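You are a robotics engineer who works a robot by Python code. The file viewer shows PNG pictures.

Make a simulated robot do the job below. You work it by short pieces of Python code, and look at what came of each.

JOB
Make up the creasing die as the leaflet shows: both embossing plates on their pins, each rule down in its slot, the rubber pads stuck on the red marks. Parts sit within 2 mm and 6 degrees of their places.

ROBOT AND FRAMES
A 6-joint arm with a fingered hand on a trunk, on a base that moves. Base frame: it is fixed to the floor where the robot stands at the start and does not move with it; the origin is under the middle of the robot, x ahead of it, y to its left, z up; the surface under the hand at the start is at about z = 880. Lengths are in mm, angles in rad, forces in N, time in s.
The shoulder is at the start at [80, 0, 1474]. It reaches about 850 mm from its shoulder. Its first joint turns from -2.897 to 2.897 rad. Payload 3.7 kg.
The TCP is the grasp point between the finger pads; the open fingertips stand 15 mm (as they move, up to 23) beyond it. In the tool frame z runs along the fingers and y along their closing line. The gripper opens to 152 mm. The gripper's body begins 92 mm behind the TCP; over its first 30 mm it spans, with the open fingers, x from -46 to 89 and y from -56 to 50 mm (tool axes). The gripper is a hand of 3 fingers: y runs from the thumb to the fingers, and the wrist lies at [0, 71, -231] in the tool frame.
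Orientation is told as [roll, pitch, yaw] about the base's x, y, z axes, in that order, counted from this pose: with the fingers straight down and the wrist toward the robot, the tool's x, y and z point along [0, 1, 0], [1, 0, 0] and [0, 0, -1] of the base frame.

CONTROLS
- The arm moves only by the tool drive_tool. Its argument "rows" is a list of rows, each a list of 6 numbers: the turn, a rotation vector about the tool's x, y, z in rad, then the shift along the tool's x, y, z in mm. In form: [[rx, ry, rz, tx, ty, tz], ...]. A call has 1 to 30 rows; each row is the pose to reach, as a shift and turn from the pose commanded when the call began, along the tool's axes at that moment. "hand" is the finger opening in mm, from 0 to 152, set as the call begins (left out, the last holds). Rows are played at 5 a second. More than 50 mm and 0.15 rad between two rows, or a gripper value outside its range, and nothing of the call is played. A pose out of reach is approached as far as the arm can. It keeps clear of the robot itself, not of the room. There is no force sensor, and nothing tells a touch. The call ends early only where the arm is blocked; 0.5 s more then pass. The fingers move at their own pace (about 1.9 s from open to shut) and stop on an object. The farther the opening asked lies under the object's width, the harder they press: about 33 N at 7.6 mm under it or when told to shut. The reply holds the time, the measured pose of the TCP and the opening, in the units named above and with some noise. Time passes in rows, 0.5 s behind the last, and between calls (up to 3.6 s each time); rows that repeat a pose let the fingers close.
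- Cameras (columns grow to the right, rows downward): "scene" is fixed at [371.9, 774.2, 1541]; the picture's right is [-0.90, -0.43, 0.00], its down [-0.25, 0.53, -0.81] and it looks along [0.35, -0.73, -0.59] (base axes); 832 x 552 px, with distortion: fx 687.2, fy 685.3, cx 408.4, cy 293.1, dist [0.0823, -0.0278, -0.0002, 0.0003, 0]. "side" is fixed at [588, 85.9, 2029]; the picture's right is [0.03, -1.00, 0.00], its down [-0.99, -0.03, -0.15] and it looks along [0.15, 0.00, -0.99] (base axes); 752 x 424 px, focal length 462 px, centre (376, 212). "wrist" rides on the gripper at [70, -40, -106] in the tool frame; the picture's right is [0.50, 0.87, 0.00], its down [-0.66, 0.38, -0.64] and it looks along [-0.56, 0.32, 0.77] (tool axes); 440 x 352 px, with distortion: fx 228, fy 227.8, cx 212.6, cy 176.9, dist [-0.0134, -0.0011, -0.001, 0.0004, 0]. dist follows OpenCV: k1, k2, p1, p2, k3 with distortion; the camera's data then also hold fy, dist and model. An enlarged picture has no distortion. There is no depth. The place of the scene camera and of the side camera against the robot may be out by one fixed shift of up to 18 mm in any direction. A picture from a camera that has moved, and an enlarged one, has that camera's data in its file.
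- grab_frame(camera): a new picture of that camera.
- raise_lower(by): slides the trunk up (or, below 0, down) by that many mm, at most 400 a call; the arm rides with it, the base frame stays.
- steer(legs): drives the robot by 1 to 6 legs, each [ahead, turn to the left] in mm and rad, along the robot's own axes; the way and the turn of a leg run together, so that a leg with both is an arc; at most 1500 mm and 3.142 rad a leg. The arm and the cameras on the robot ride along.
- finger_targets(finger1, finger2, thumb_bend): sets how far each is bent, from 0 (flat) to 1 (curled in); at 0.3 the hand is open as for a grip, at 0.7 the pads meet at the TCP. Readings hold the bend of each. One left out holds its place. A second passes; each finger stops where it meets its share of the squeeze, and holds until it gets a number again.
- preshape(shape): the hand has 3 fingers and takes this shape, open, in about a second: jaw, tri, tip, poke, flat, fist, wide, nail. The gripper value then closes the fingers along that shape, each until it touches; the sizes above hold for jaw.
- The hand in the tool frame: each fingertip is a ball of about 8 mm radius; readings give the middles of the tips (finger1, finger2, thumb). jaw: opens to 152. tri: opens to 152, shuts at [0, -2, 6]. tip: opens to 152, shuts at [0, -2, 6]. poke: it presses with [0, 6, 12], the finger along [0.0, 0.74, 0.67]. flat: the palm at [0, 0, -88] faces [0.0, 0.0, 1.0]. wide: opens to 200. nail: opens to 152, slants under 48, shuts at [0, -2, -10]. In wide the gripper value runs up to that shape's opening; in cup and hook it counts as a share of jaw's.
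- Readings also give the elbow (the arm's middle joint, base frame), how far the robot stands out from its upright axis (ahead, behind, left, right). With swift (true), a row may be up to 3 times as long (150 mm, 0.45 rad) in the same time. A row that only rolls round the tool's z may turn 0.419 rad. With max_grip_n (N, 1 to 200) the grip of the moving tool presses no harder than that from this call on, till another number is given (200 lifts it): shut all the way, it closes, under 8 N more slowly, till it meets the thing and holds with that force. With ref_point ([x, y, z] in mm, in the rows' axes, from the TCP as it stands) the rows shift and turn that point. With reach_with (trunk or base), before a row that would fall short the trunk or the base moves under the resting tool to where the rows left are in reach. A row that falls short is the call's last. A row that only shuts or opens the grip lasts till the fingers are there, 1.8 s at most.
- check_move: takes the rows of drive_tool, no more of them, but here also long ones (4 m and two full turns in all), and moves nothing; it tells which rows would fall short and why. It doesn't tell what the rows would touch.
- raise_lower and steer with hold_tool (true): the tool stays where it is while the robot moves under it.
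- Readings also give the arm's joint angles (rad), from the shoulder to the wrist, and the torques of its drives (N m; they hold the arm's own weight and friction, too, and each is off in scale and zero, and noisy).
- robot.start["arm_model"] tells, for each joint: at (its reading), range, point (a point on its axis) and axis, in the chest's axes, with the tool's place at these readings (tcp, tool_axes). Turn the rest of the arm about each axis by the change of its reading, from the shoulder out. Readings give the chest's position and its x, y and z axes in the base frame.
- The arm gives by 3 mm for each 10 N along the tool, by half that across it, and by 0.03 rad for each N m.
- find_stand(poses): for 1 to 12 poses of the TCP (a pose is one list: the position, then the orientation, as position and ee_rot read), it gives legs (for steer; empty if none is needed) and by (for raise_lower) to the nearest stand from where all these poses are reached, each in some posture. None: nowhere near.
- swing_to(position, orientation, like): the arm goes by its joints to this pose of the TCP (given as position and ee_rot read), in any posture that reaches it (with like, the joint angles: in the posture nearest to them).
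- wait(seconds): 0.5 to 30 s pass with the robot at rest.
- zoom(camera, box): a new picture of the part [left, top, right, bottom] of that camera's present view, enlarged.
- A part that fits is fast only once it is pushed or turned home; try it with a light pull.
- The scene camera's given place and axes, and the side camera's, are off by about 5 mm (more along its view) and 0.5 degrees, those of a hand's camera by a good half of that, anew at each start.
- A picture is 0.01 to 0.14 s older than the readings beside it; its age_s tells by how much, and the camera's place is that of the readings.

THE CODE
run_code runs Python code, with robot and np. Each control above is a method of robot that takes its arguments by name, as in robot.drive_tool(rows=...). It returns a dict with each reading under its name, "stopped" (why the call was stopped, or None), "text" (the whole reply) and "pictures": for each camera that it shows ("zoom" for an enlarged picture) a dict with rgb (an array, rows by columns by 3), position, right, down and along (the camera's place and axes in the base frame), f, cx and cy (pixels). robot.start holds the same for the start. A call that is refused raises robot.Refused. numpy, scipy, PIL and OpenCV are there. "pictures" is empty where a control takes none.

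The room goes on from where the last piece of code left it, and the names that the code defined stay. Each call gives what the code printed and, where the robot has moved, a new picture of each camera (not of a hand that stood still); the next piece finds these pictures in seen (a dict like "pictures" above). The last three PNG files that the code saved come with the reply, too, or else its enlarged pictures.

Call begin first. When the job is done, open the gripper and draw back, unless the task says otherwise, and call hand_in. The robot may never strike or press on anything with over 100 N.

Request:
begin()

```text
The code runs in /workdir/runs/start0.
time: 0.0
position: [527.6, -285.7, 1114.8]
ee_rot: [0.0, 0.0, 0.0]
grip_width: 152.0
shape: jaw
bend: [0.3, 0.3, 0.3]
fingertips: [[73.2, 42.6, 5.7], [-73.9, 41.6, 5.8], [-0.3, -83.2, 5.7]]
joint angles: [0.503, 1.325, 0.0, 0.077, -0.349, -2.011, -0.553]
joint torques: [-1.52, 15.31, -0.61, 4.63, -0.35, -0.29, -0.27]
elbow: [376.6, -162.2, 1422.2]
trunk travel left (down, up): [-835.0, 5.0]
robot x, y, heading: [1.1, -0.2, 0.004]
stands out: [659.0, 268.0, 304.0, 371.0]
chest position: [-0.4, 0.5, 1473.3]
chest axes: [[1.0, 0.0, 0.0], [0.0, 1.0, 0.0001], [0.0, -0.0001, 1.0]]
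at 0 s; pictures: scene, wrist, side
```

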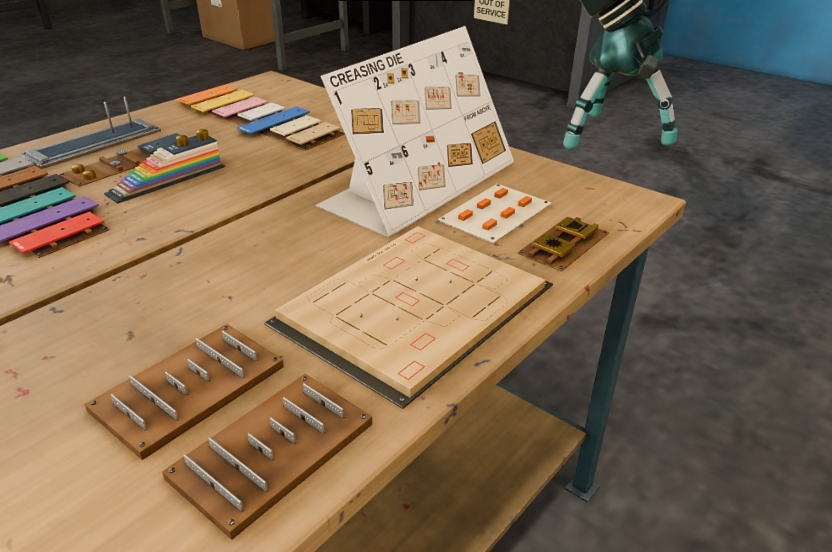

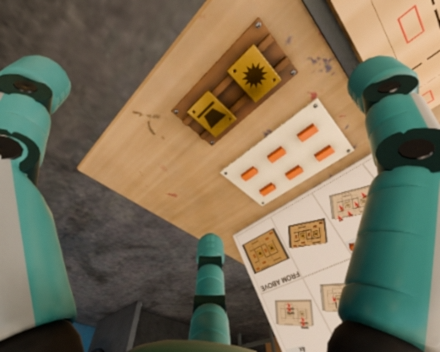

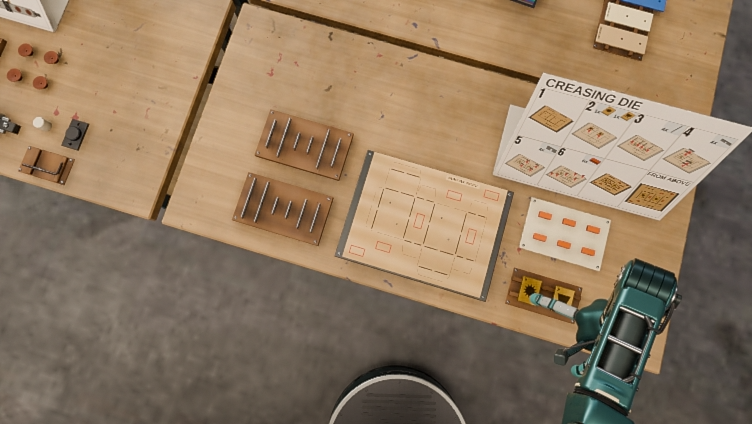

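```python
print(robot.start.keys())
print(robot.start['arm_model'])
for k,v in robot.start['pictures'].items():
    print(k,{a:b for a,b in v.items() if a!='rgb'})
from PIL import Image
def sv(r,name):
    p=r['pictures']['zoom']; Image.fromarray(p['rgb']).save(name); return p
p=sv(robot.zoom(camera='scene',box=[315,20,520,240]),'a.png'); print(p['rgb'].shape)
p=sv(robot.zoom(camera='side',box=[495,65,752,225]),'b.png'); print(p['rgb'].shape)
p=sv(robot.zoom(camera='side',box=[325,140,525,310]),'c.png'); print(p['rgb'].shape,{a:b for a,b in p.items() if a!='rgb'})
```

```text
dict_keys(['stopped', 'text', 'time', 'position', 'ee_rot', 'grip_width', 'shape', 'bend', 'fingertips', 'joint angles', 'joint torques', 'elbow', 'trunk travel left (down, up)', 'robot x, y, heading', 'stands out', 'chest position', 'chest axes', 'pictures', 'arm_model'])
{'at': [0.50353, 1.32453, 0.0, 0.07627, -0.34976, -2.0101, -0.55309], 'range': [[-2.86234, 2.86234], [-1.15192, 2.16421], [0.0, 0.0], [0.03491, 2.56563], [-2.86234, 2.86234], [-2.00713, 0.95993], [-3.00197, 3.00197]], 'point': [[79.9, 0.2, 98.3], [79.9, 0.2, 0.1], [166.9, -47.8, -24.9], [377.3, -163.7, -49.1], [444.4, -200.6, -97.8], [598.1, -285.3, -127.9], [553.1, -285.3, -181.5]], 'axis': [[0.0, -0.0001, -1.0], [-0.4825, -0.8759, 0.0001], [0.0, 0.0, 0.0], [-0.4825, -0.8759, 0.0001], [0.8633, -0.4756, -0.1691], [-0.4025, -0.8508, 0.3378], [-0.6428, -0.0001, -0.7661]], 'slides': [False, False, False, False, False, False, False], 'tcp': [527.4, -285.3, -358.5], 'tool_axes': [[0.0, 1.0, -0.0002], [1.0, 0.0, 0.0], [0.0, -0.0002, -1.0]]}
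scene {'position': array([ 371.9,  774.2, 1541. ]), 'right': array([-0.9035, -0.4286,  0.    ]), 'down': array([-0.2509,  0.5288, -0.8108]), 'along': array([ 0.3475, -0.7326, -0.5853]), 'f': 687.2, 'cx': 408.4, 'cy': 293.1, 'fy': 685.3, 'dist': array([ 0.0823, -0.0278, -0.0002,  0.0003,  0.    ]), 'model': 'radial', 'age_s': 0.113}
wrist {'position': array([ 485.7, -216.6, 1220.5]), 'right': array([ 8.666e-01,  4.989e-01, -2.000e-04]), 'down': array([ 0.382 , -0.6633,  0.6435]), 'along': array([ 0.3209, -0.5578, -0.7654]), 'f': 228.0, 'cx': 212.6, 'cy': 176.9, 'fy': 227.8, 'dist': array([-0.0134, -0.0011, -0.001 ,  0.0004,  0.    ]), 'model': 'radial', 'age_s': 0.126}
side {'position': array([ 588. ,   85.9, 2029. ]), 'right': array([ 0.0304, -0.9995,  0.    ]), 'down': array([-0.988 , -0.0301, -0.1513]), 'along': array([ 0.1512,  0.0046, -0.9885]), 'f': 462.4, 'cx': 376.0, 'cy': 212.0, 'age_s': 0.139}
(550, 832, 3)
(424, 752, 3)
(424, 752, 3) {'position': array([ 588. ,   85.9, 2029. ]), 'right': array([ 0.0304, -0.9995,  0.    ]), 'down': array([-0.988 , -0.0301, -0.1513]), 'along': array([ 0.1512,  0.0046, -0.9885]), 'f': 1153.3, 'cx': 253.8, 'cy': 179.6, 'age_s': 0.139}
at 0 s; pictures: a.png, b.png, c.png
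```

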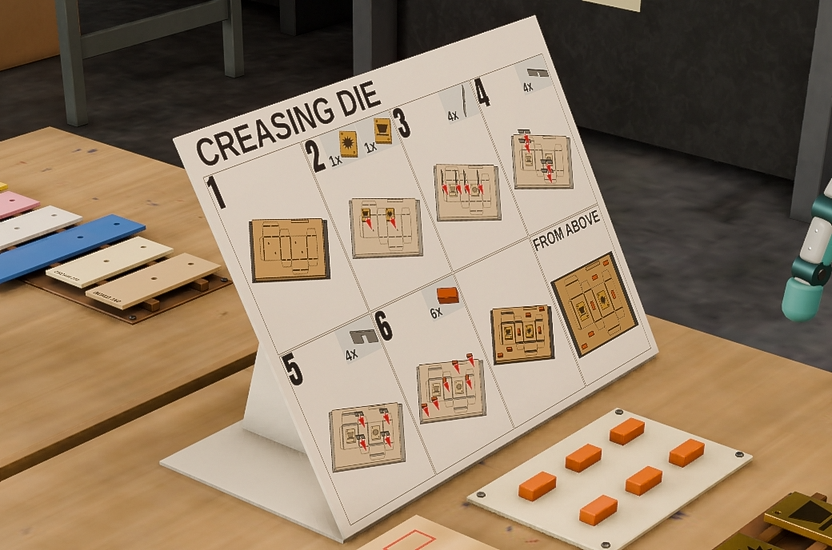

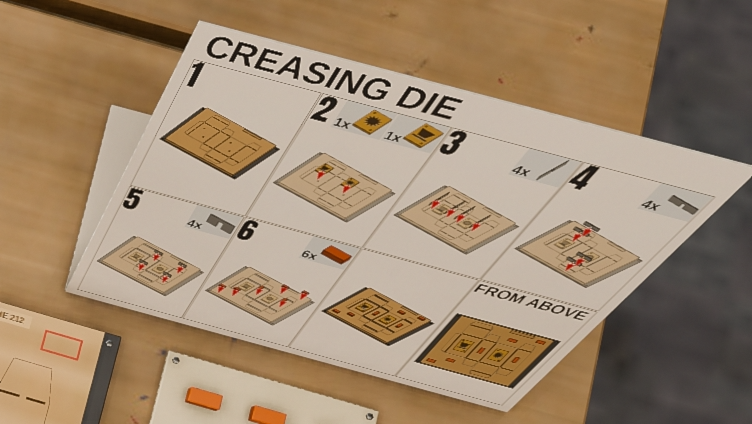

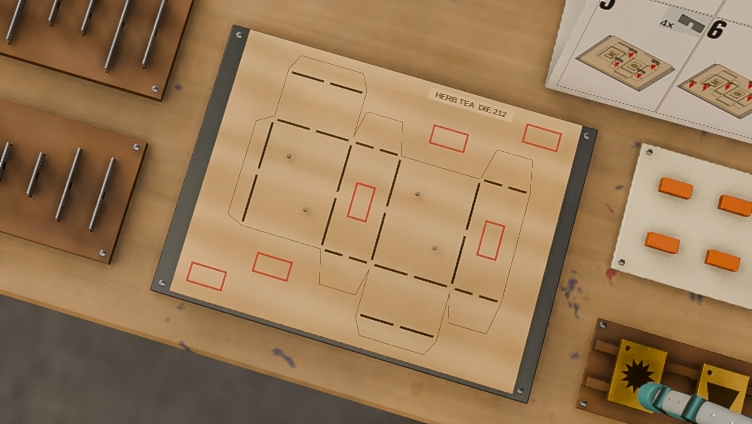

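```python
p=sv(robot.zoom(camera='side',box=[615,155,700,215]),'a.png')
p=sv(robot.zoom(camera='scene',box=[425,105,525,175]),'b.png')
p=sv(robot.zoom(camera='scene',box=[375,50,495,130]),'c.png')
```

```text
at 0 s; pictures: a.png, b.png, c.png
```

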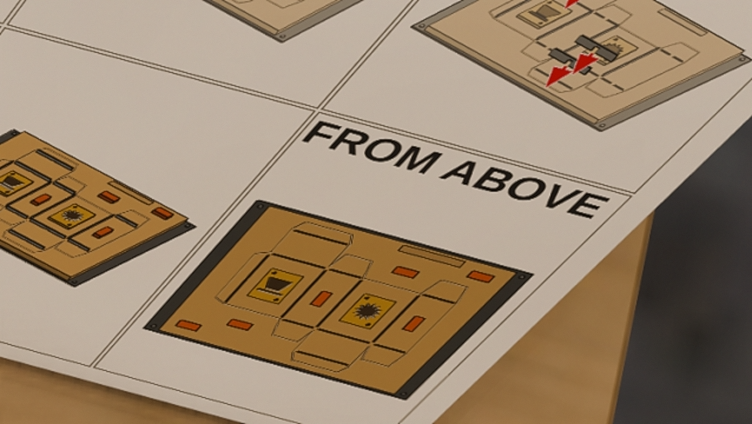

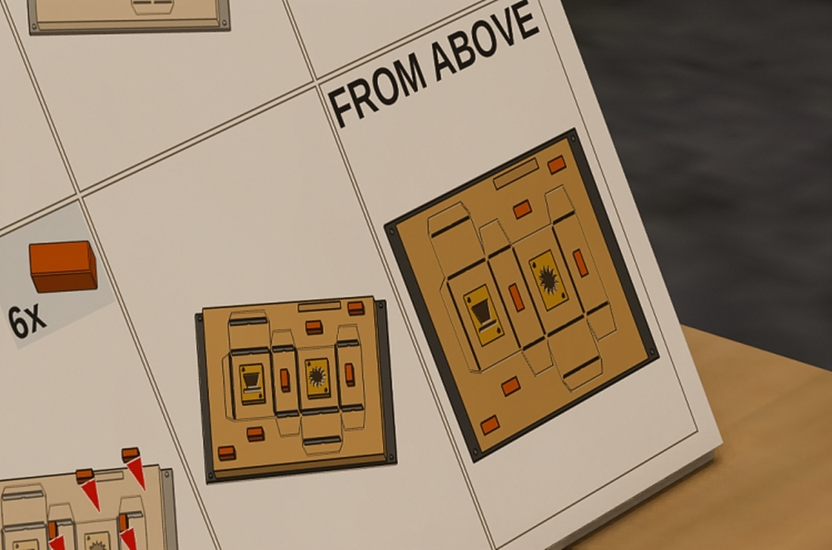

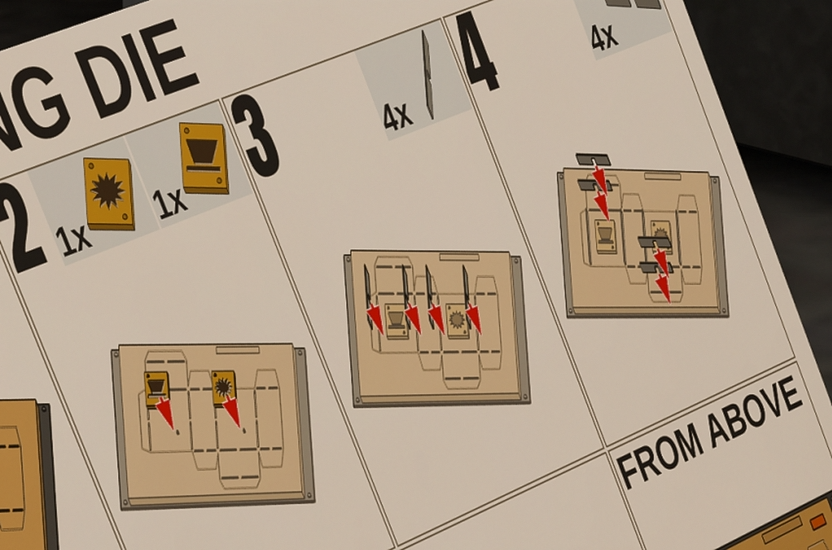

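```python
p=sv(robot.zoom(camera='scene',box=[150,370,390,540]),'a.png')
p=sv(robot.zoom(camera='scene',box=[75,315,295,465]),'b.png')
p=sv(robot.zoom(camera='scene',box=[505,200,620,280]),'c.png')
```

```text
at 0 s; pictures: a.png, b.png, c.png
```

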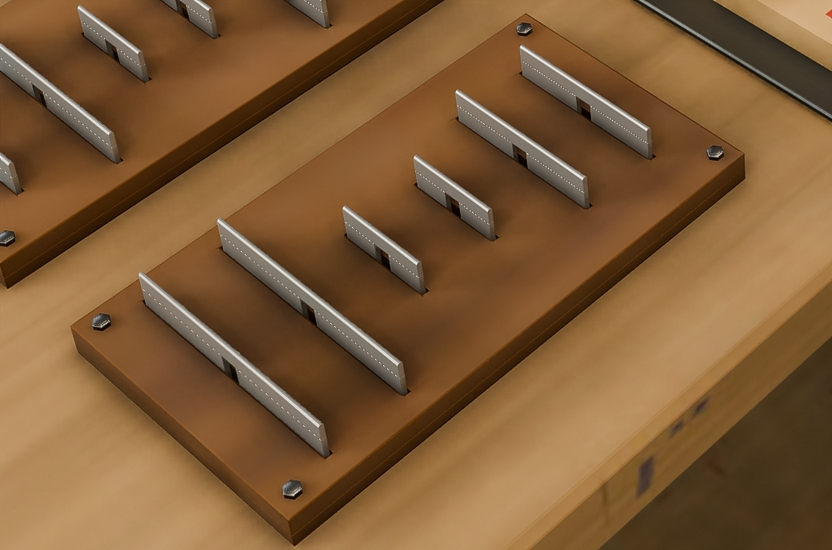

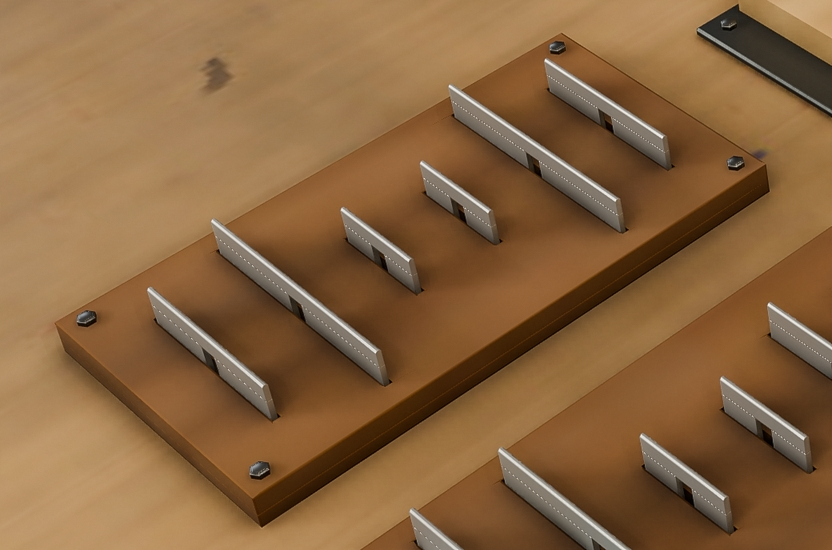

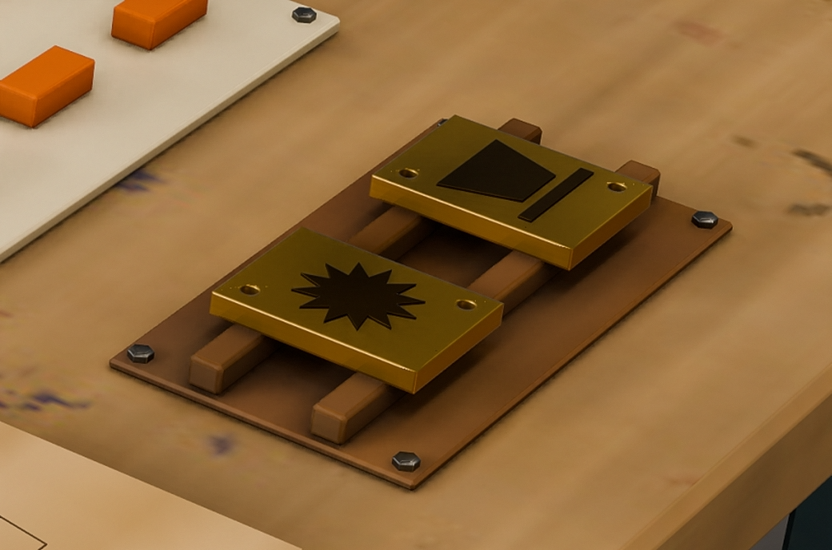

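```python
import time, cv2, pickle
from scipy.spatial.transform import Rotation as Rot
from scipy.optimize import least_squares
np.set_printoptions(precision=3,suppress=True,linewidth=160)
def camR(c):
    M=np.array([c['right'],c['down'],c['along']],float)
    U,_,Vt=np.linalg.svd(M); return U@Vt
def proj(c,P):
    P=np.atleast_2d(np.array(P,float)); q=(P-c['position'])@camR(c).T
    x=q[:,0]/q[:,2]; y=q[:,1]/q[:,2]
    if 'dist' in c and c['dist'] is not None:
        k1,k2,p1,p2,k3=c['dist']; r2=x*x+y*y; s=1+k1*r2+k2*r2*r2+k3*r2**3
        x,y=x*s+2*p1*x*y+p2*(r2+2*x*x), y*s+p1*(r2+2*y*y)+2*p2*x*y
    return np.c_[c['f']*x+c['cx'],c.get('fy',c['f'])*y+c['cy']]
def ray(c,uv):
    uv=np.atleast_2d(np.array(uv,float))
    K=np.array([[c['f'],0,c['cx']],[0,c.get('fy',c['f']),c['cy']],[0,0,1]])
    d=np.array(c.get('dist',np.zeros(5)),float)
    n=cv2.undistortPoints(uv.reshape(-1,1,2),K,d).reshape(-1,2)
    v=np.c_[n,np.ones(len(n))]@camR(c); return v/np.linalg.norm(v,axis=1)[:,None]
def onz(c,uv,z):
    v=ray(c,uv); t=(z-c['position'][2])/v[:,2]; return c['position']+v*t[:,None]
def tri(obs):
    A=np.zeros((3,3));b=np.zeros(3);L=[]
    for c,uv in obs:
        v=ray(c,uv)[0]; M=np.eye(3)-np.outer(v,v); A+=M;b+=M@c['position'];L.append((M,c['position']))
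    P=np.linalg.solve(A,b); return P,[float(np.linalg.norm(M@(P-o))) for M,o in L]
def Z(cam,box,name=None):
    r=robot.zoom(camera=cam,box=[float(b) for b in box]); p=r['pictures']['zoom']
    if name: Image.fromarray(p['rgb']).save(name)
    return p
SC=robot.start['pictures']['scene']; SD=robot.start['pictures']['side']
t=time.time()
zb_side=Z('side',[325,140,525,310])
zb_scene=Z('scene',[255,215,565,420],'a.png')
zr_side=Z('side',[222,100,372,255],'b.png')
zp_side=Z('side',[490,190,630,330],'c.png')
print(time.time()-t)
for z in (zb_scene,zr_side,zp_side): print({a:b for a,b in z.items() if a!='rgb'})
```

```text
3.4067859649658203
{'position': array([ 371.9,  774.2, 1541. ]), 'right': array([-0.903, -0.429,  0.   ]), 'down': array([-0.251,  0.529, -0.811]), 'along': array([ 0.347, -0.733, -0.585]), 'f': 1844.0, 'cx': 411.8, 'cy': 209.8, 'age_s': 0.113}
{'position': array([ 588. ,   85.9, 2029. ]), 'right': array([ 0.03, -1.  ,  0.  ]), 'down': array([-0.988, -0.03 , -0.151]), 'along': array([ 0.151,  0.005, -0.989]), 'f': 1264.9, 'cx': 592.1, 'cy': 306.4, 'age_s': 0.139}
{'position': array([ 588. ,   85.9, 2029. ]), 'right': array([ 0.03, -1.  ,  0.  ]), 'down': array([-0.988, -0.03 , -0.151]), 'along': array([ 0.151,  0.005, -0.989]), 'f': 1400.4, 'cx': -181.3, 'cy': 66.6, 'age_s': 0.139}
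at 0 s; pictures: a.png, b.png, c.png
```

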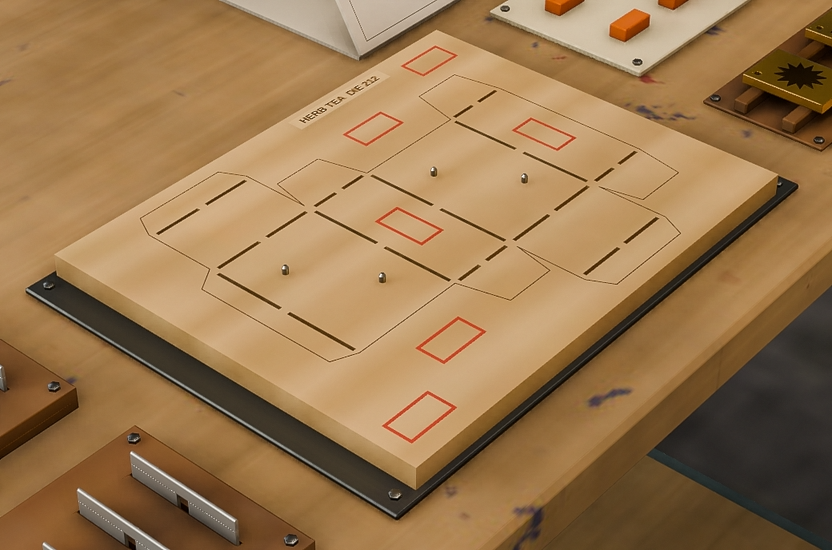

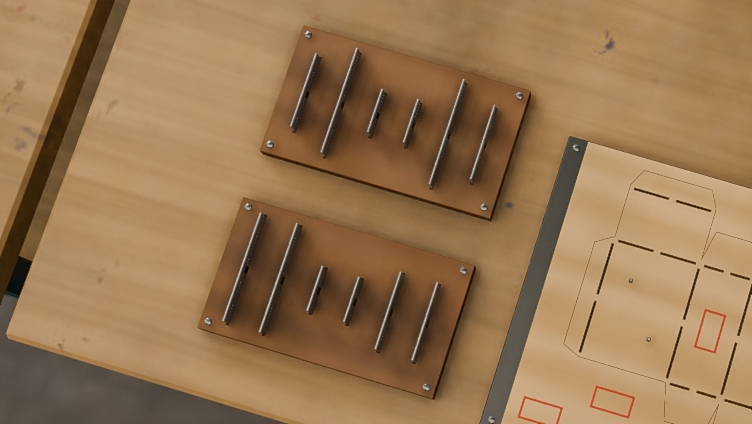

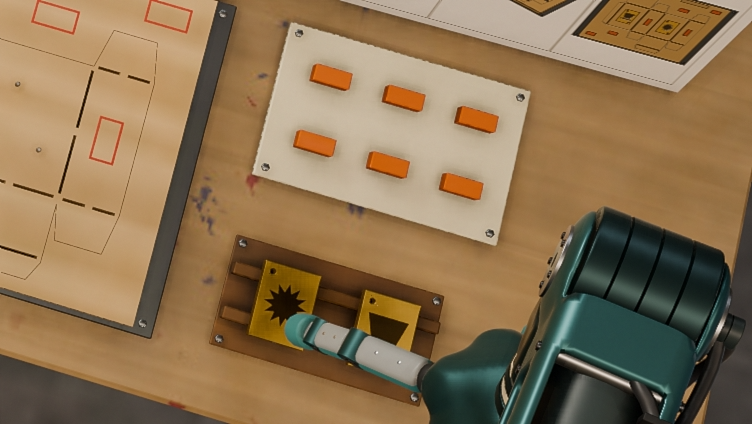

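```python
pairs={'TL':((55,255),(250,29)),'TR':((437,30),(583,127)),'BR':((778,177),(514,398)),'BL':((415,468),(170,293)),
'p1':((285,266),(289,156)),'p2':((382,274),(305,210)),'p3':((433,168),(417,194)),'p4':((524,175),(435,248)),
'sTL':((48,286),(239,35)),'sBL':((394,494),(162,283)),'sBR':((779,182),(521,391))}
for k,(a,b) in pairs.items():
    P,e=tri([(zb_scene,a),(zb_side,b)]); print(k,P,np.round(e,1))
for k,(a,b) in {'rk1':((134,437),(463,270)),'rk2':((291,539),(426,386)),'rk3':((54,386),(483,207)),'rule_a':((131,453),(438,283)),'rule_b':((238,521),(414,361))}.items():
    P,e=tri([(zb_scene,a),(zr_side,b)]); print(k,P,np.round(e,1))
for k,(a,b) in {'tr1':((505,8),(299,33)),'tr2':((637,62),(265,167)),'pad':((629,17),(315,142)),'ps':((715,98),(242,243)),'ps2':((818,140),(219,339)),'sun':((800,75),(285,303))}.items():
    P,e=tri([(zb_scene,a),(zp_side,b)]); print(k,P,np.round(e,1))
```

```text
TL [915.884 100.489 900.944] [1.8 1.8]
TR [ 828.098 -235.922  894.174] [3.3 3.3]
BR [ 561.583 -165.183  894.26 ] [6.2 6.2]
BL [650.809 171.041 903.167] [4.9 4.9]
p1 [787.309  58.288 905.934] [3.1 3.1]
p2 [734.353  41.245 905.909] [3.4 3.4]
p3 [753.806 -68.8   903.98 ] [3.4 3.4]
p4 [701.245 -87.048 903.047] [3.5 3.5]
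sTL [913.864 112.015 887.084] [2.5 2.5]
sBL [659.756 179.834 889.553] [3.5 3.5]
sBR [ 565.499 -175.358  882.991] [3.4 3.4]
rk1 [792.587 210.2   900.621] [2.4 2.4]
rk2 [686.634 238.429 900.779] [2.7 2.7]
rk3 [851.652 194.71  900.285] [2.4 2.4]
rule_a [778.729 231.123 912.848] [3.3 3.3]
rule_b [708.06  248.885 912.932] [3.4 3.4]
tr1 [ 806.973 -306.691  880.538] [3. 3.]
tr2 [ 694.824 -276.103  881.148] [3.5 3.5]
pad [ 715.3   -313.774  892.066] [3.3 3.3]
ps [ 632.496 -256.652  880.023] [3.6 3.6]
ps2 [ 555.918 -236.729  880.23 ] [4.5 4.5]
sun [ 584.927 -286.21   894.246] [3.1 3.1]
at 0 s; pictures: none, as the robot has not moved
```

```python
r=robot.grab_frame(camera='wrist'); print(r['text'], r.keys())
rs=[robot.wait(seconds=0.5) for i in range(8)]
for r in rs: print(r['time'],r['position'],r['ee_rot'],r['robot x, y, heading'],r['chest position'],r['joint angles'],r['grip_width'])
print(rs[-1]['text'])
print(rs[-1]['fingertips'])
```

```text
taken dict_keys(['stopped', 'text', 'taken', 'pictures'])
0.5 [527.6, -285.7, 1114.9] [0.0, 0.0, 0.0] [1.1, -0.2, 0.004] [-0.4, 0.5, 1473.3] [0.504, 1.325, 0.0, 0.077, -0.349, -2.011, -0.553] 152.0
1.0 [527.6, -285.7, 1114.8] [0.0, 0.0, 0.0] [1.1, -0.2, 0.004] [-0.4, 0.5, 1473.3] [0.503, 1.325, 0.0, 0.077, -0.349, -2.011, -0.553] 152.0
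1.5 [527.6, -285.7, 1114.8] [0.0, 0.0, 0.0] [1.1, -0.2, 0.004] [-0.4, 0.5, 1473.3] [0.503, 1.325, 0.0, 0.077, -0.349, -2.011, -0.553] 152.0
2.0 [527.6, -285.7, 1114.8] [0.0, 0.0, 0.0] [1.1, -0.2, 0.004] [-0.4, 0.5, 1473.3] [0.504, 1.325, 0.0, 0.077, -0.349, -2.011, -0.553] 152.0
2.5 [527.6, -285.7, 1114.8] [0.0, 0.0, 0.0] [1.1, -0.2, 0.004] [-0.4, 0.5, 1473.3] [0.504, 1.325, 0.0, 0.077, -0.349, -2.011, -0.553] 152.0
3.1 [527.6, -285.7, 1114.8] [0.0, 0.0, 0.0] [1.1, -0.2, 0.004] [-0.4, 0.5, 1473.3] [0.504, 1.325, 0.0, 0.077, -0.349, -2.011, -0.553] 152.0
3.6 [527.6, -285.7, 1114.8] [0.0, 0.0, 0.0] [1.1, -0.2, 0.004] [-0.4, 0.5, 1473.3] [0.503, 1.325, 0.0, 0.077, -0.349, -2.011, -0.553] 152.0
4.1 [527.6, -285.7, 1114.8] [0.0, 0.0, 0.0] [1.1, -0.2, 0.004] [-0.4, 0.5, 1473.3] [0.503, 1.325, 0.0, 0.077, -0.349, -2.011, -0.553] 152.0
time: 4.1
position: [527.6, -285.7, 1114.8]
ee_rot: [0.0, 0.0, 0.0]
grip_width: 152.0
shape: jaw
bend: [0.3, 0.3, 0.3]
fingertips: [[73.2, 42.6, 5.7], [-73.9, 41.6, 5.8], [-0.3, -83.2, 5.7]]
joint angles: [0.503, 1.325, 0.0, 0.077, -0.349, -2.011, -0.553]
joint torques: [-1.5, 14.5, -0.28, 4.61, -0.32, -0.26, -0.31]
elbow: [376.6, -162.2, 1422.2]
trunk travel left (down, up): [-835.0, 5.0]
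robot x, y, heading: [1.1, -0.2, 0.004]
stands out: [659.0, 268.0, 304.0, 371.0]
chest position: [-0.4, 0.5, 1473.3]
chest axes: [[1.0, 0.0, -0.0001], [0.0, 1.0, 0.0001], [0.0001, -0.0001, 1.0]]
[[73.2, 42.6, 5.7], [-73.9, 41.6, 5.8], [-0.3, -83.2, 5.7]]
at 4 s; pictures: scene, wrist, side
```

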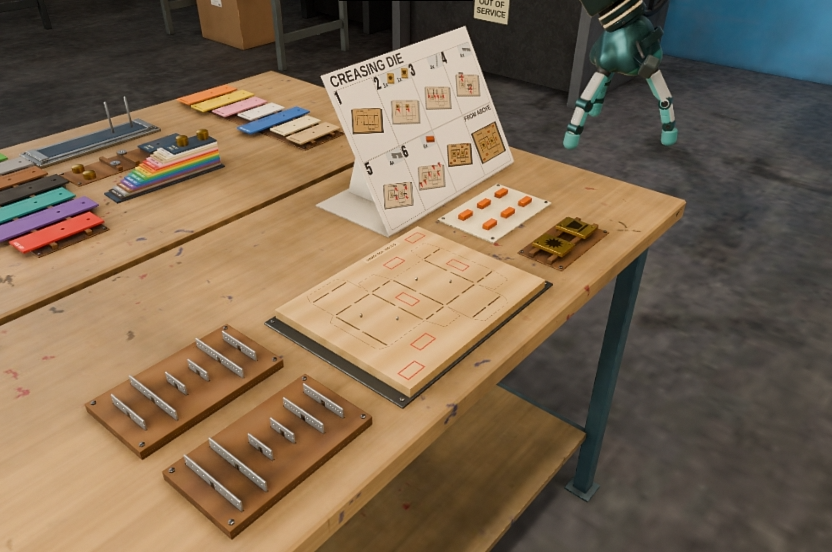

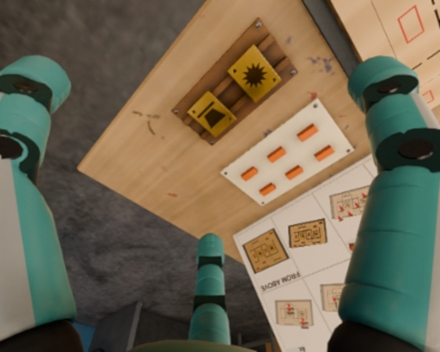

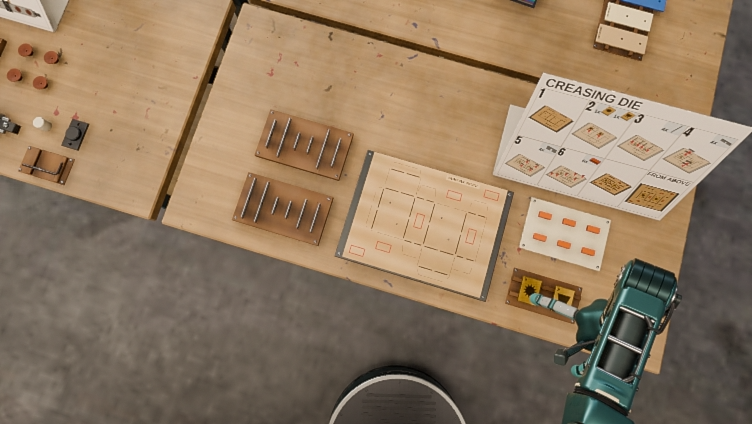

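```python
AM=robot.start['arm_model']
R0=np.array([[0,1,0],[1,0,0],[0,0,-1.]]).T
def RofE(e): return Rot.from_euler('xyz',e).as_matrix()@R0
def EofR(R): return Rot.from_matrix(R@R0.T).as_euler('xyz')
qa=np.array(AM['at']); JP=np.array(AM['point']); JA=np.array(AM['axis']); JR=np.array(AM['range'])
idx=[0,1,3,4,5,6]
def rodr(a,t):
    K=np.array([[0,-a[2],a[1]],[a[2],0,-a[0]],[-a[1],a[0],0]]); return np.eye(3)+np.sin(t)*K+(1-np.cos(t))*K@K
JAn=[a/np.linalg.norm(a) if np.linalg.norm(a)>0 else a for a in JA]
def fk(q,full=False):
    R=np.eye(3);t=np.zeros(3);pts=[];axs=[]
    for i in idx:
        pts.append(R@JP[i]+t); axs.append(R@JAn[i])
        Ri=rodr(JAn[i],q[i]-qa[i]); ti=JP[i]-Ri@JP[i]
        t=R@ti+t; R=R@Ri
    p=R@np.array(AM['tcp'])+t; Rt=R@np.array(AM['tool_axes']).T
    return (p,Rt,np.array(pts),np.array(axs)) if full else (p,Rt)
def ik(p,R,q0,it=40):
    q=np.array(q0,float)
    for k in range(it):
        pp,RR,pts,axs=fk(q,True)
        e=np.r_[(p-pp)/300,Rot.from_matrix(R@RR.T).as_rotvec()]
        if np.linalg.norm(e)<1e-4: return q,True
        J=np.r_[np.cross(axs,pp-pts).T/300,axs.T]
        dq=np.linalg.solve(J.T@J+1e-4*np.eye(6),J.T@e); m=np.abs(dq).max()
        if m>0.4: dq*=0.4/m
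        q[idx]+=dq; q=np.clip(q,JR[:,0],JR[:,1])
    return q,False
print(fk(np.zeros(7),True))
th=np.radians(-14.7)
U=np.array([np.sin(th),-np.cos(th),0]); V=np.array([np.cos(th),np.sin(th),0])
C0=np.array([739,-32,0.])
for n,P in {'rk2':(686,238),'rk3':(851,195),'tr1':(807,-307),'sun':(585,-286),'base':(0,0)}.items():
    d=np.r_[P,0]-C0; print(n,d@U,d@V)
for n,uv in {'edgeL':(163,221),'edgeR':(659,373),'rackFL':(270,110),'rackNL':(233,221),'padFR':(593,228),'cup':(565,296),'leafL':(494,175),'leafR':(660,219)}.items():
    d=onz(SD,uv,880)[0]-C0; print(n,d@U,d@V)
for n,(a,b) in {'leafTL':((321,74),(543,73)),'leafTR':((465,27),(751,125)),'leafBL':((390,236),(494,175)),'leafBR':((513,161),(660,219)),'tabcorner':((684,202),(659,373))}.items():
    P,e=tri([(SC,a),(SD,b)]); d=P-C0; print(n,d@U,d@V,d[2],e)
```

```text
(array([ 173.979,    0.106, -825.082]), array([[-0.   ,  0.766,  0.643],
       [ 1.   ,  0.   , -0.   ],
       [-0.   ,  0.643, -0.766]]), array([[  79.9  ,    0.2  ,   98.3  ],
       [  79.895,    0.199,    0.1  ],
       [ 114.946,    0.102, -341.224],
       [  79.899,    0.151, -424.934],
       [  79.906,    0.104, -602.99 ],
       [  79.889,    0.092, -672.975]]), array([[ 0., -0., -1.],
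       [ 0., -1.,  0.],
       [ 0., -1.,  0.],
       [ 0., -0., -1.],
       [-0., -1.,  0.],
       [ 0., -0., -1.]]))
rk2 -247.71312218649206 -119.77983593501898
rk3 -247.99066967362228 50.73093489014733
tr1 248.74309178159936 135.55764194958115
sun 284.7647326711328 -84.5047160029444
base 156.5745529593433 -722.9311235280868
edgeL -631.0514970727673 -180.31745510273686
edgeR 632.3249481920083 -188.9457492468746
rackFL -465.9834396939152 172.09804414788874
rackNL -462.7846393797835 -130.6547720825654
padFR 406.3857774602574 107.46623565739688
cup 376.6838009216144 -75.80191772124209
leafL 135.55914360169822 169.05715771227037
leafR 562.665442993519 177.27408930058562
leafTL 128.7556928776283 322.278484961751 1147.8310244927006 [0.9788627673105073, 0.9788627673104029]
leafTR 560.6845513568331 336.30085699125283 1135.6057173493605 [2.7593566708751847, 2.7593566708753055]
leafBL 134.1423701084977 171.9165570536044 878.4892959406156 [2.91702617940013, 2.917026179400332]
leafBR 565.2332810767896 182.04662911527757 872.5346056410907 [2.9366714747159075, 2.9366714747158453]
tabcorner 639.4254407634147 -183.87986476950928 863.3843508364967 [5.879595646497814, 5.87959564649792]
at 4 s; pictures: none, as the robot has not moved
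```

```python
def B(u,v,z): return C0+u*U+v*V+np.array([0,0,z])
def yawR(deg): return RofE([0,0,th+np.radians(deg)])
seeds=[np.array([0,1.0,0,0.8,a,b,c]) for a,b,c in [(0,-1.2,0),(0.8,-1.3,1.6),(-0.8,-1.3,-1.6),(0.3,-0.8,2.6),(-0.3,-0.8,-2.6),(2.4,0.6,0),(-2.4,0.6,0)]]
def solve(stand,P,R,sd=None):
    u,v,hd,cz=stand; Rb=Rot.from_euler('z',th+np.radians(hd)).as_matrix(); o=B(u,v,cz)
    p=Rb.T@(P-o); RR=Rb.T@R; out=[]
    for s in (seeds if sd is None else sd):
        s=s.copy(); s[0]=-np.arctan2(p[1],p[0]-80)
        q,ok=ik(p,RR,s)
        if ok and not any(np.abs(q-x).max()<0.05 for x in out): out.append(q)
    return out
def marg(q): return np.minimum(q-JR[:,0],JR[:,1]-q)[idx].min()
def show(stand,T):
    print('stand',stand)
    for n,(u,v,z),yaws in T:
        for y in yaws:
            o=solve(stand,B(u,v,z),yawR(y)); print('  ',n,y,[ (np.round(q[idx],2).tolist()) for q in o])
TR=[('sun',(285,-85,895),(0,90,-90,180)),('cup',(377,-80,895),(0,90,-90,180)),('plL',(-70,0,905),(0,90,-90,180)),('plR',(50,0,905),(0,90,-90,180)),('padF',(380,105,890),(0,90,-90,180)),('mBL',(-145,-110,905),(0,90,-90,180)),('mTR',(140,115,905),(0,90,-90,180))]
show((130,-490,0,1300),TR)
TL=[('rFL',(-440,100,905),(90,-90)),('rFR',(-275,100,905),(90,-90)),('rNL',(-440,-70,905),(90,-90)),('rNR',(-275,-70,905),(90,-90)),('LL',(-105,0,905),(90,-90)),('LR',(85,0,905),(90,-90)),('M1',(-70,95,905),(0,180)),('M2',(50,-95,905),(0,180)),('S',(105,50,905),(0,180))]
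show((-200,-490,0,1300),TL)
```

```text
stand (130, -490, 0, 1300)
   sun 0 []
   sun 90 [[0.25, 0.25, 2.05, -0.74, -1.97, -2.24]]
   sun -90 []
   sun 180 [[0.55, 0.15, 2.19, 0.34, -1.71, 2.76]]
   cup 0 []
   cup 90 [[0.49, 0.34, 1.9, -0.62, -1.81, -2.35]]
   cup -90 []
   cup 180 [[0.76, 0.3, 1.96, 0.46, -1.71, 2.58]]
   plL 0 []
   plL 90 []
   plL -90 [[-0.31, 0.5, 1.67, 0.69, -1.85, 2.18]]
   plL 180 [[-0.53, 0.41, 1.84, -0.33, -1.61, -2.73]]
   plR 0 []
   plR 90 []
   plR -90 []
   plR 180 [[-0.23, 0.29, 2.02, -0.15, -1.63, -2.97]]
   padF 0 []
   padF 90 [[0.34, 0.86, 0.9, -0.65, -1.51, -1.95]]
   padF -90 []
   padF 180 [[0.51, 0.72, 1.19, 0.33, -1.29, 2.64]]
   mBL 0 []
   mBL 90 []
   mBL -90 [[-0.6, 0.33, 1.97, 0.58, -1.81, 2.45]]
   mBL 180 [[-0.88, 0.32, 1.98, -0.53, -1.78, -2.52]]
   mTR 0 []
   mTR 90 [[-0.11, 0.8, 1.09, -0.74, -1.89, -1.69]]
   mTR -90 [[0.15, 0.81, 1.07, 0.74, -1.9, 1.66]]
   mTR 180 []
stand (-200, -490, 0, 1300)
   rFL 90 []
   rFL -90 [[-0.32, 0.83, 1.02, 0.66, -1.59, 1.99]]
   rFR 90 [[-0.28, 0.81, 1.08, -0.74, -1.98, -1.57]]
   rFR -90 [[-0.01, 0.73, 1.22, 0.73, -1.86, 1.83]]
   rNL 90 []
   rNL -90 [[-0.46, 0.37, 1.9, 0.64, -1.85, 2.35]]
   rNR 90 []
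   rNR -90 []
   LL 90 []
   LL -90 []
   LR 90 [[0.48, 0.59, 1.5, -0.61, -1.69, -2.26]]
   LR -90 []
   M1 0 []
   M1 180 [[0.29, 0.56, 1.55, 0.19, -1.44, 2.89]]
   M2 0 []
   M2 180 [[0.8, 0.3, 2.02, 0.49, -1.76, 2.58]]
   S 0 []
   S 180 [[0.66, 0.68, 1.32, 0.41, -1.43, 2.54]]
at 4 s; pictures: none, as the robot has not moved
```

```python
def best(stand,u,v,z,y):
    sg={90:[2],-90:[1],180:[3,4],0:[0]}[y]
    o=solve(stand,B(u,v,z),yawR(y),[seeds[i] for i in sg])
    return max([marg(q) for q in o],default=-1)
t=time.time()
TLs=[((-440,100),-90),((-275,100),-90),((-440,-70),-90),((-275,-70),-90),((-105,0),-90),((85,0),-90),((-70,95),180),((-70,50),180),((50,-95),180),((105,50),180),((105,-50),180),((-10,50),180),((-10,-50),180)]
res=[]
for u in (-300,-220,-140,-60,20):
  for v in (-480,-520,-560):
    for cz in (1340,1400,1460):
        m=[min(best((u,v,0,cz),a,b,z,y) for z in (905,960)) for (a,b),y in TLs]
        res.append((sum(x>0 for x in m),round(min(m),2),u,v,cz,np.round(m,2).tolist()))
res.sort(reverse=True)
for r in res[:14]: print(r)
print(time.time()-t)
```

```text
(np.int64(11), -1, -140, -480, 1460, [-1.0, 0.49, 0.56, 0.27, 0.06, -1.0, 0.04, 0.05, 0.49, 0.47, 0.55, 0.2, 0.27])
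(np.int64(10), -1, -140, -480, 1400, [-1.0, 0.32, 0.39, 0.1, -1.0, -1.0, 0.01, 0.02, 0.39, 0.39, 0.44, 0.15, 0.21])
(np.int64(10), -1, -140, -520, 1460, [-1.0, -1.0, 0.59, 0.29, 0.13, -1.0, 0.03, 0.04, 0.43, 0.47, 0.51, 0.18, 0.23])
(np.int64(10), -1, -140, -520, 1400, [-1.0, 0.38, 0.41, 0.13, -1.0, -1.0, 0.01, 0.01, 0.35, 0.38, 0.42, 0.14, 0.18])
(np.int64(10), -1, -140, -560, 1400, [-1.0, -1.0, 0.46, 0.17, 0.07, -1.0, 0.01, 0.01, 0.31, 0.39, 0.4, 0.14, 0.16])
(np.int64(10), -1, -220, -480, 1460, [-1.0, 0.38, 0.42, 0.12, -1.0, -1.0, 0.23, 0.25, 0.56, 0.59, 0.66, 0.39, 0.47])
(np.int64(10), -1, -220, -480, 1400, [0.47, 0.21, 0.25, -1.0, -1.0, -1.0, 0.18, 0.19, 0.38, 0.57, 0.48, 0.32, 0.39])
(np.int64(10), -1, -220, -480, 1340, [0.32, 0.07, 0.08, -1.0, -1.0, -1.0, 0.14, 0.15, 0.19, 0.48, 0.31, 0.26, 0.25])
(np.int64(10), -1, -220, -520, 1340, [0.44, 0.18, 0.11, -1.0, -1.0, -1.0, 0.14, 0.14, 0.26, 0.49, 0.39, 0.25, 0.28])
(np.int64(9), -1, -140, -560, 1460, [-1.0, -1.0, 0.63, 0.32, 0.23, -1.0, 0.04, 0.03, 0.39, -1.0, 0.48, 0.18, 0.21])
(np.int64(9), -1, -220, -520, 1460, [-1.0, -1.0, 0.44, 0.15, 0.08, -1.0, 0.23, 0.23, 0.61, -1.0, 0.68, 0.38, 0.43])
(np.int64(9), -1, -220, -520, 1400, [-1.0, 0.33, 0.27, -1.0, -1.0, -1.0, 0.18, 0.18, 0.44, 0.57, 0.56, 0.31, 0.35])
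(np.int64(9), -1, -220, -560, 1400, [-1.0, -1.0, 0.31, 0.04, 0.03, -1.0, 0.18, 0.18, 0.48, -1.0, 0.57, 0.31, 0.33])
(np.int64(9), -1, -300, -480, 1460, [0.5, 0.3, 0.28, -1.0, -1.0, -1.0, 0.43, 0.44, 0.58, -1.0, 0.69, 0.58, 0.64])
15.573123455047607
at 4 s; pictures: none, as the robot has not moved
```

```python
Z6=[[0,0,0,0,0,0]]
for sh in ('jaw','tri','tip','nail'):
    r=robot.preshape(shape=sh)
    print(sh,r['grip_width'],r['bend'],r['fingertips'])
    for h in (90,60,40,20,8,0):
        r=robot.drive_tool(rows=Z6*6,hand=h)
        print('  ',h,r['grip_width'],r['bend'],r['fingertips'],r['position'],r['ee_rot'])
    if sh=='jaw':
        r=robot.drive_tool(rows=Z6*4,hand=10); Z('scene',[560,0,700,170],'a.png')
    if sh=='nail':
        r=robot.drive_tool(rows=Z6*4,hand=10); Z('scene',[560,0,700,170],'b.png')
```

```text
jaw 152.0 [0.3, 0.3, 0.3] [[73.2, 42.6, 5.7], [-73.9, 41.6, 5.8], [-0.3, -83.2, 5.7]]
   90 90.3 [0.46, 0.46, 0.46] [[45.8, 26.7, 6.4], [-46.3, 26.6, 6.9], [0.4, -52.5, 6.9]] [527.6, -285.7, 1114.8] [0.0, 0.0, 0.0]
   60 59.5 [0.54, 0.54, 0.54] [[32.2, 18.7, 5.6], [-33.5, 19.3, 6.0], [0.1, -38.4, 6.2]] [527.6, -285.7, 1114.8] [0.0, 0.0, 0.0]
   40 39.3 [0.59, 0.59, 0.59] [[24.0, 13.3, 7.3], [-23.5, 14.5, 6.1], [-0.3, -28.0, 6.0]] [527.6, -285.7, 1114.8] [0.0, 0.0, 0.0]
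   20 21.5 [0.65, 0.65, 0.64] [[15.8, 9.0, 6.9], [-15.6, 9.3, 5.6], [-0.3, -18.4, 6.1]] [527.6, -285.7, 1114.8] [0.0, 0.0, 0.0]
   8 8.0 [0.68, 0.68, 0.68] [[10.1, 5.9, 6.0], [-10.8, 5.3, 5.4], [-0.3, -12.2, 5.5]] [527.6, -285.7, 1114.8] [0.0, 0.0, 0.0]
   0 0.0 [0.71, 0.71, 0.7] [[4.8, 3.2, 6.2], [-4.8, 3.3, 6.1], [-0.4, -6.0, 4.1]] [527.6, -285.7, 1114.8] [0.0, 0.0, 0.0]
tri 145.3 [0.31, 0.31, 0.32] [[71.9, 40.6, 6.5], [-71.1, 41.3, 6.3], [0.2, -83.8, 6.6]]
   90 89.4 [0.47, 0.47, 0.46] [[45.9, 25.5, 5.0], [-45.6, 27.0, 6.1], [-0.3, -53.7, 6.4]] [527.6, -285.7, 1114.8] [0.0, 0.0, 0.0]
   60 58.9 [0.54, 0.54, 0.54] [[32.9, 19.2, 6.2], [-32.6, 19.6, 6.3], [0.2, -38.7, 6.3]] [527.6, -285.7, 1114.8] [0.0, 0.0, 0.0]
   40 40.9 [0.6, 0.6, 0.59] [[24.8, 14.6, 6.0], [-23.4, 14.5, 5.6], [0.3, -27.6, 6.2]] [527.6, -285.7, 1114.8] [0.0, 0.0, 0.0]
   20 20.6 [0.65, 0.65, 0.65] [[16.5, 9.1, 6.1], [-16.3, 8.9, 5.4], [-0.1, -17.2, 5.1]] [527.6, -285.7, 1114.8] [0.0, 0.0, 0.0]
   8 9.2 [0.68, 0.68, 0.68] [[10.2, 6.3, 6.4], [-9.5, 5.6, 5.9], [-0.1, -12.3, 5.8]] [527.6, -285.7, 1114.8] [0.0, 0.0, 0.0]
   0 0.0 [0.71, 0.71, 0.7] [[4.7, 2.1, 6.5], [-4.3, 3.2, 6.0], [0.7, -6.0, 6.3]] [527.6, -285.7, 1114.8] [0.0, 0.0, 0.0]
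tip 142.7 [0.31, 0.31, 0.33] [[71.1, 40.9, 8.0], [-70.9, 41.6, 8.3], [0.5, -79.8, 8.1]]
   90 90.5 [0.46, 0.46, 0.46] [[46.0, 26.7, 6.1], [-45.7, 27.0, 5.3], [0.2, -54.3, 6.1]] [527.6, -285.7, 1114.8] [0.0, 0.0, 0.0]
   60 59.3 [0.54, 0.54, 0.54] [[33.2, 19.6, 5.8], [-33.1, 18.5, 6.5], [-0.6, -37.4, 6.7]] [527.6, -285.7, 1114.8] [0.0, 0.0, 0.0]
   40 39.0 [0.6, 0.6, 0.6] [[24.0, 14.6, 5.9], [-24.2, 14.0, 5.8], [-0.2, -28.7, 6.0]] [527.6, -285.7, 1114.8] [0.0, 0.0, 0.0]
   20 20.8 [0.65, 0.65, 0.64] [[15.2, 8.9, 7.0], [-14.5, 9.4, 6.1], [0.1, -17.7, 5.2]] [527.6, -285.7, 1114.8] [0.0, 0.0, 0.0]
   8 8.0 [0.68, 0.68, 0.67] [[10.5, 6.3, 5.0], [-9.9, 6.1, 5.7], [0.5, -12.3, 5.8]] [527.6, -285.7, 1114.8] [0.0, 0.0, 0.0]
   0 0.1 [0.71, 0.71, 0.71] [[5.2, 3.1, 6.2], [-4.9, 3.8, 5.6], [0.2, -6.2, 5.3]] [527.6, -285.7, 1114.8] [0.0, 0.0, 0.0]
nail 143.4 [0.32, 0.32, 0.32] [[68.9, 39.8, 7.6], [-68.8, 40.2, 7.4], [0.2, -79.8, 7.4]]
   90 91.0 [0.46, 0.46, 0.46] [[45.7, 26.0, 6.7], [-45.8, 26.9, 6.5], [-0.6, -54.6, 6.1]] [527.6, -285.7, 1114.8] [0.0, 0.0, 0.0]
   60 59.5 [0.56, 0.56, 0.44] [[32.9, 19.0, -1.6], [-32.1, 18.8, -2.0], [-0.1, -39.5, -1.7]] [527.6, -285.7, 1114.8] [0.0, 0.0, 0.0]
   40 38.5 [0.65, 0.65, 0.51] [[24.6, 13.9, -9.6], [-23.9, 13.4, -10.3], [-0.6, -28.7, -9.8]] [527.6, -285.7, 1114.8] [0.0, 0.0, 0.0]
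   20 20.2 [0.71, 0.71, 0.57] [[16.4, 9.1, -10.2], [-15.9, 9.0, -10.1], [0.1, -17.3, -10.2]] [527.6, -285.7, 1114.8] [0.0, 0.0, 0.0]
   8 8.6 [0.73, 0.73, 0.6] [[11.1, 5.8, -9.3], [-11.5, 5.6, -9.8], [0.6, -13.0, -9.9]] [527.6, -285.7, 1114.8] [0.0, 0.0, 0.0]
   0 0.0 [0.76, 0.76, 0.89] [[5.6, 3.2, -10.1], [-6.0, 2.8, -10.7], [-0.1, -6.2, -10.9]] [527.6, -285.7, 1114.8] [0.0, 0.0, 0.0]
at 60 s; pictures: scene, wrist, side, a.png, b.png
```

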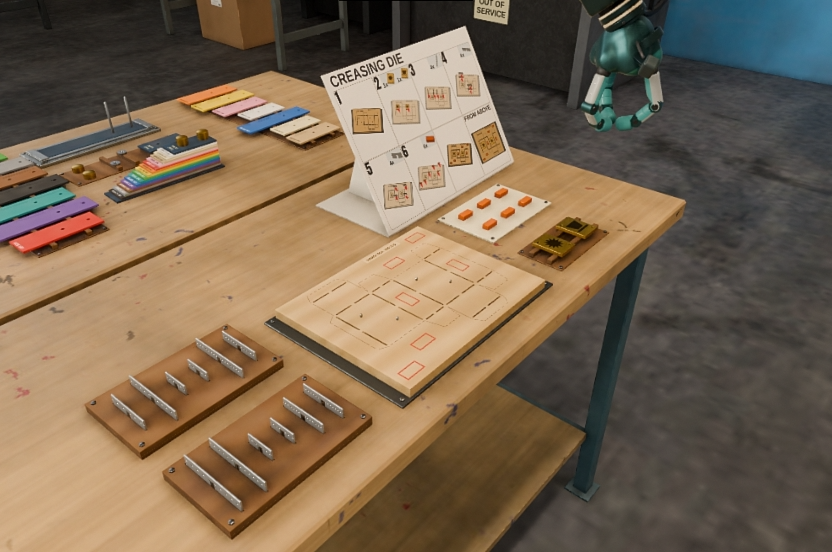

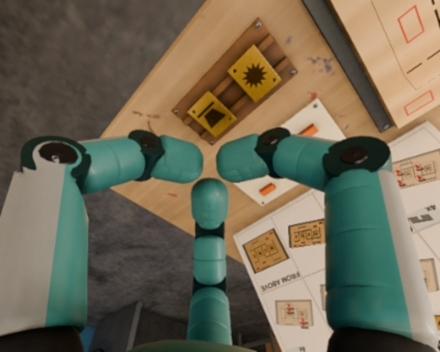

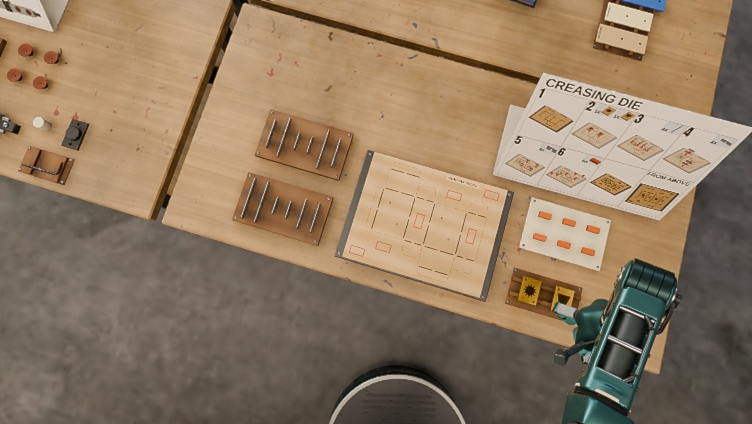

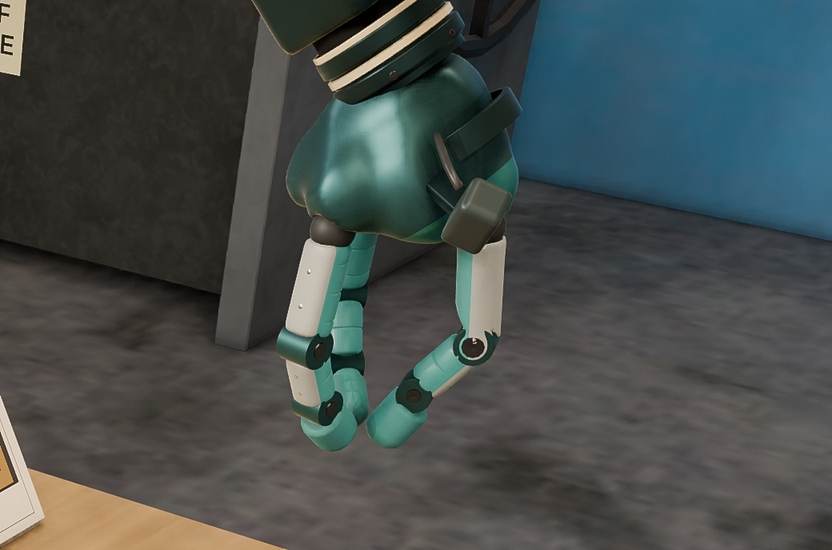

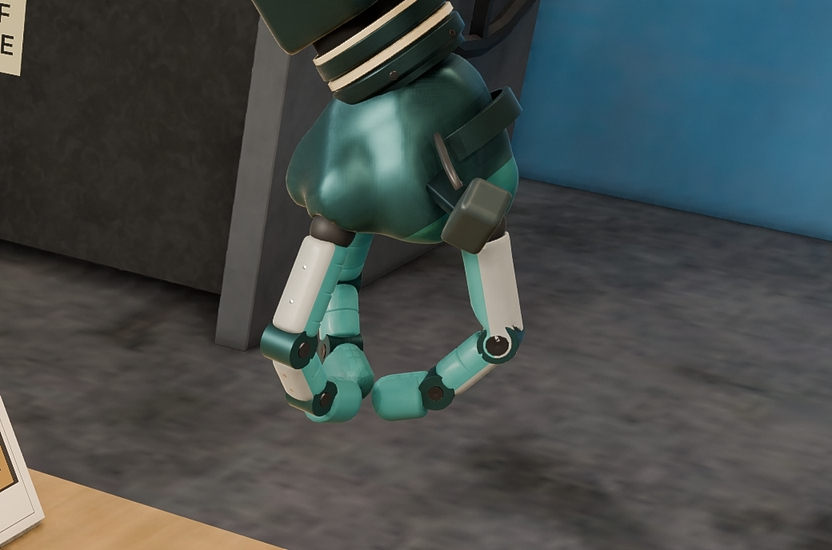

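```python
LOG=[]
last=None
def upd(r):
    global last
    last=r; LOG.append({k:v for k,v in r.items() if k not in('pictures','text')})
    if r.get('stopped'): print('STOPPED:',r['stopped'])
    return r
def pose(r=None):
    r=r or last; return np.array(r['position'],float),RofE(r['ee_rot'])
def rows_to(dp,rv,step=25,astep=0.1,nmin=1):
    n=int(max(nmin,np.ceil(np.linalg.norm(dp)/step),np.ceil(np.linalg.norm(rv)/astep)))
    return [list(np.r_[rv*i/n,dp*i/n]) for i in range(1,n+1)]
def rel(dw=(0,0,0),rw=(0,0,0),step=25,astep=0.1,hold=0,**kw):
    # shift and turn given in base axes, from the commanded pose
    dw=np.array(dw,float); rw=np.array(rw,float)
    n=int(max(1,np.ceil(np.linalg.norm(dw)/step),np.ceil(np.linalg.norm(rw)/astep)))
    k=int(np.ceil(n/(30-hold)))
    for j in range(k):
        P,R=pose()
        rows=rows_to(R.T@dw/k,R.T@rw/k,step,astep); rows+= [rows[-1]]*hold
        r=upd(robot.drive_tool(rows=[[float(x) for x in a] for a in rows[:30]],**kw))
        if r.get('stopped'): break
    return r
def goto(Pt,Rt=None,step=25,astep=0.1,fix=1,**kw):
    for i in range(1+fix):
        P,R=pose(); Rt=R if Rt is None else Rt
        dw=np.array(Pt,float)-P; rw=Rot.from_matrix(Rt@R.T).as_rotvec()
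        if i>0 and np.linalg.norm(dw)<0.25 and np.linalg.norm(rw)<0.002: break
        if i>0 and np.linalg.norm(dw)>8: print('far off',dw); break
        r=rel(dw,rw,step,astep,**kw)
        if r.get('stopped'): break
    return last
def st():
    r=last; P,R=pose(); d=P-C0
    print('t',r['time'],'P',r['position'],'uv',round(d@U,1),round(d@V,1),'rot',r['ee_rot'],'yaw',round(np.degrees(r['ee_rot'][2]-th),1),'w',r['grip_width'],'q',r['joint angles'],'base',r['robot x, y, heading'],'chest',r['chest position'])
upd(robot.preshape(shape='jaw'))
upd(robot.drive_tool(rows=Z6*6,hand=20))
Pt=np.array([520,-120,1115.]); Rt=RofE([0,0,np.pi/2])
for s in seeds:
    s=s.copy(); s[0]=0.2
    print(ik(Pt-np.array([0,0,1473]),Rt,s))
print(robot.find_stand(poses=[[520,-120,1115,0,0,1.57]])['text'])
print(robot.find_stand(poses=[[520,-200,1050,0,0,1.57]])['text'])
```

```text
(array([ 0.112,  0.585,  0.   ,  1.668, -0.784, -2.007, -2.119]), False)
(array([ 0.17 ,  0.75 ,  0.   ,  1.453, -0.748, -1.944,  3.002]), False)
(array([ 0.112,  0.585,  0.   ,  1.668, -0.784, -2.007, -2.119]), False)
(array([ 0.17 ,  0.75 ,  0.   ,  1.453, -0.748, -1.944,  3.002]), False)
(array([ 0.112,  0.585,  0.   ,  1.668, -0.784, -2.007, -2.119]), False)
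(array([-0.525,  0.517,  0.   ,  2.138,  1.697,  0.96 ,  0.8  ]), False)
(array([ 0.418,  0.289,  0.   ,  2.566, -2.862,  0.96 ,  1.304]), False)
legs: []
by: 0.0
legs: []
by: -100.0
at 64 s; pictures: scene, wrist, side
```

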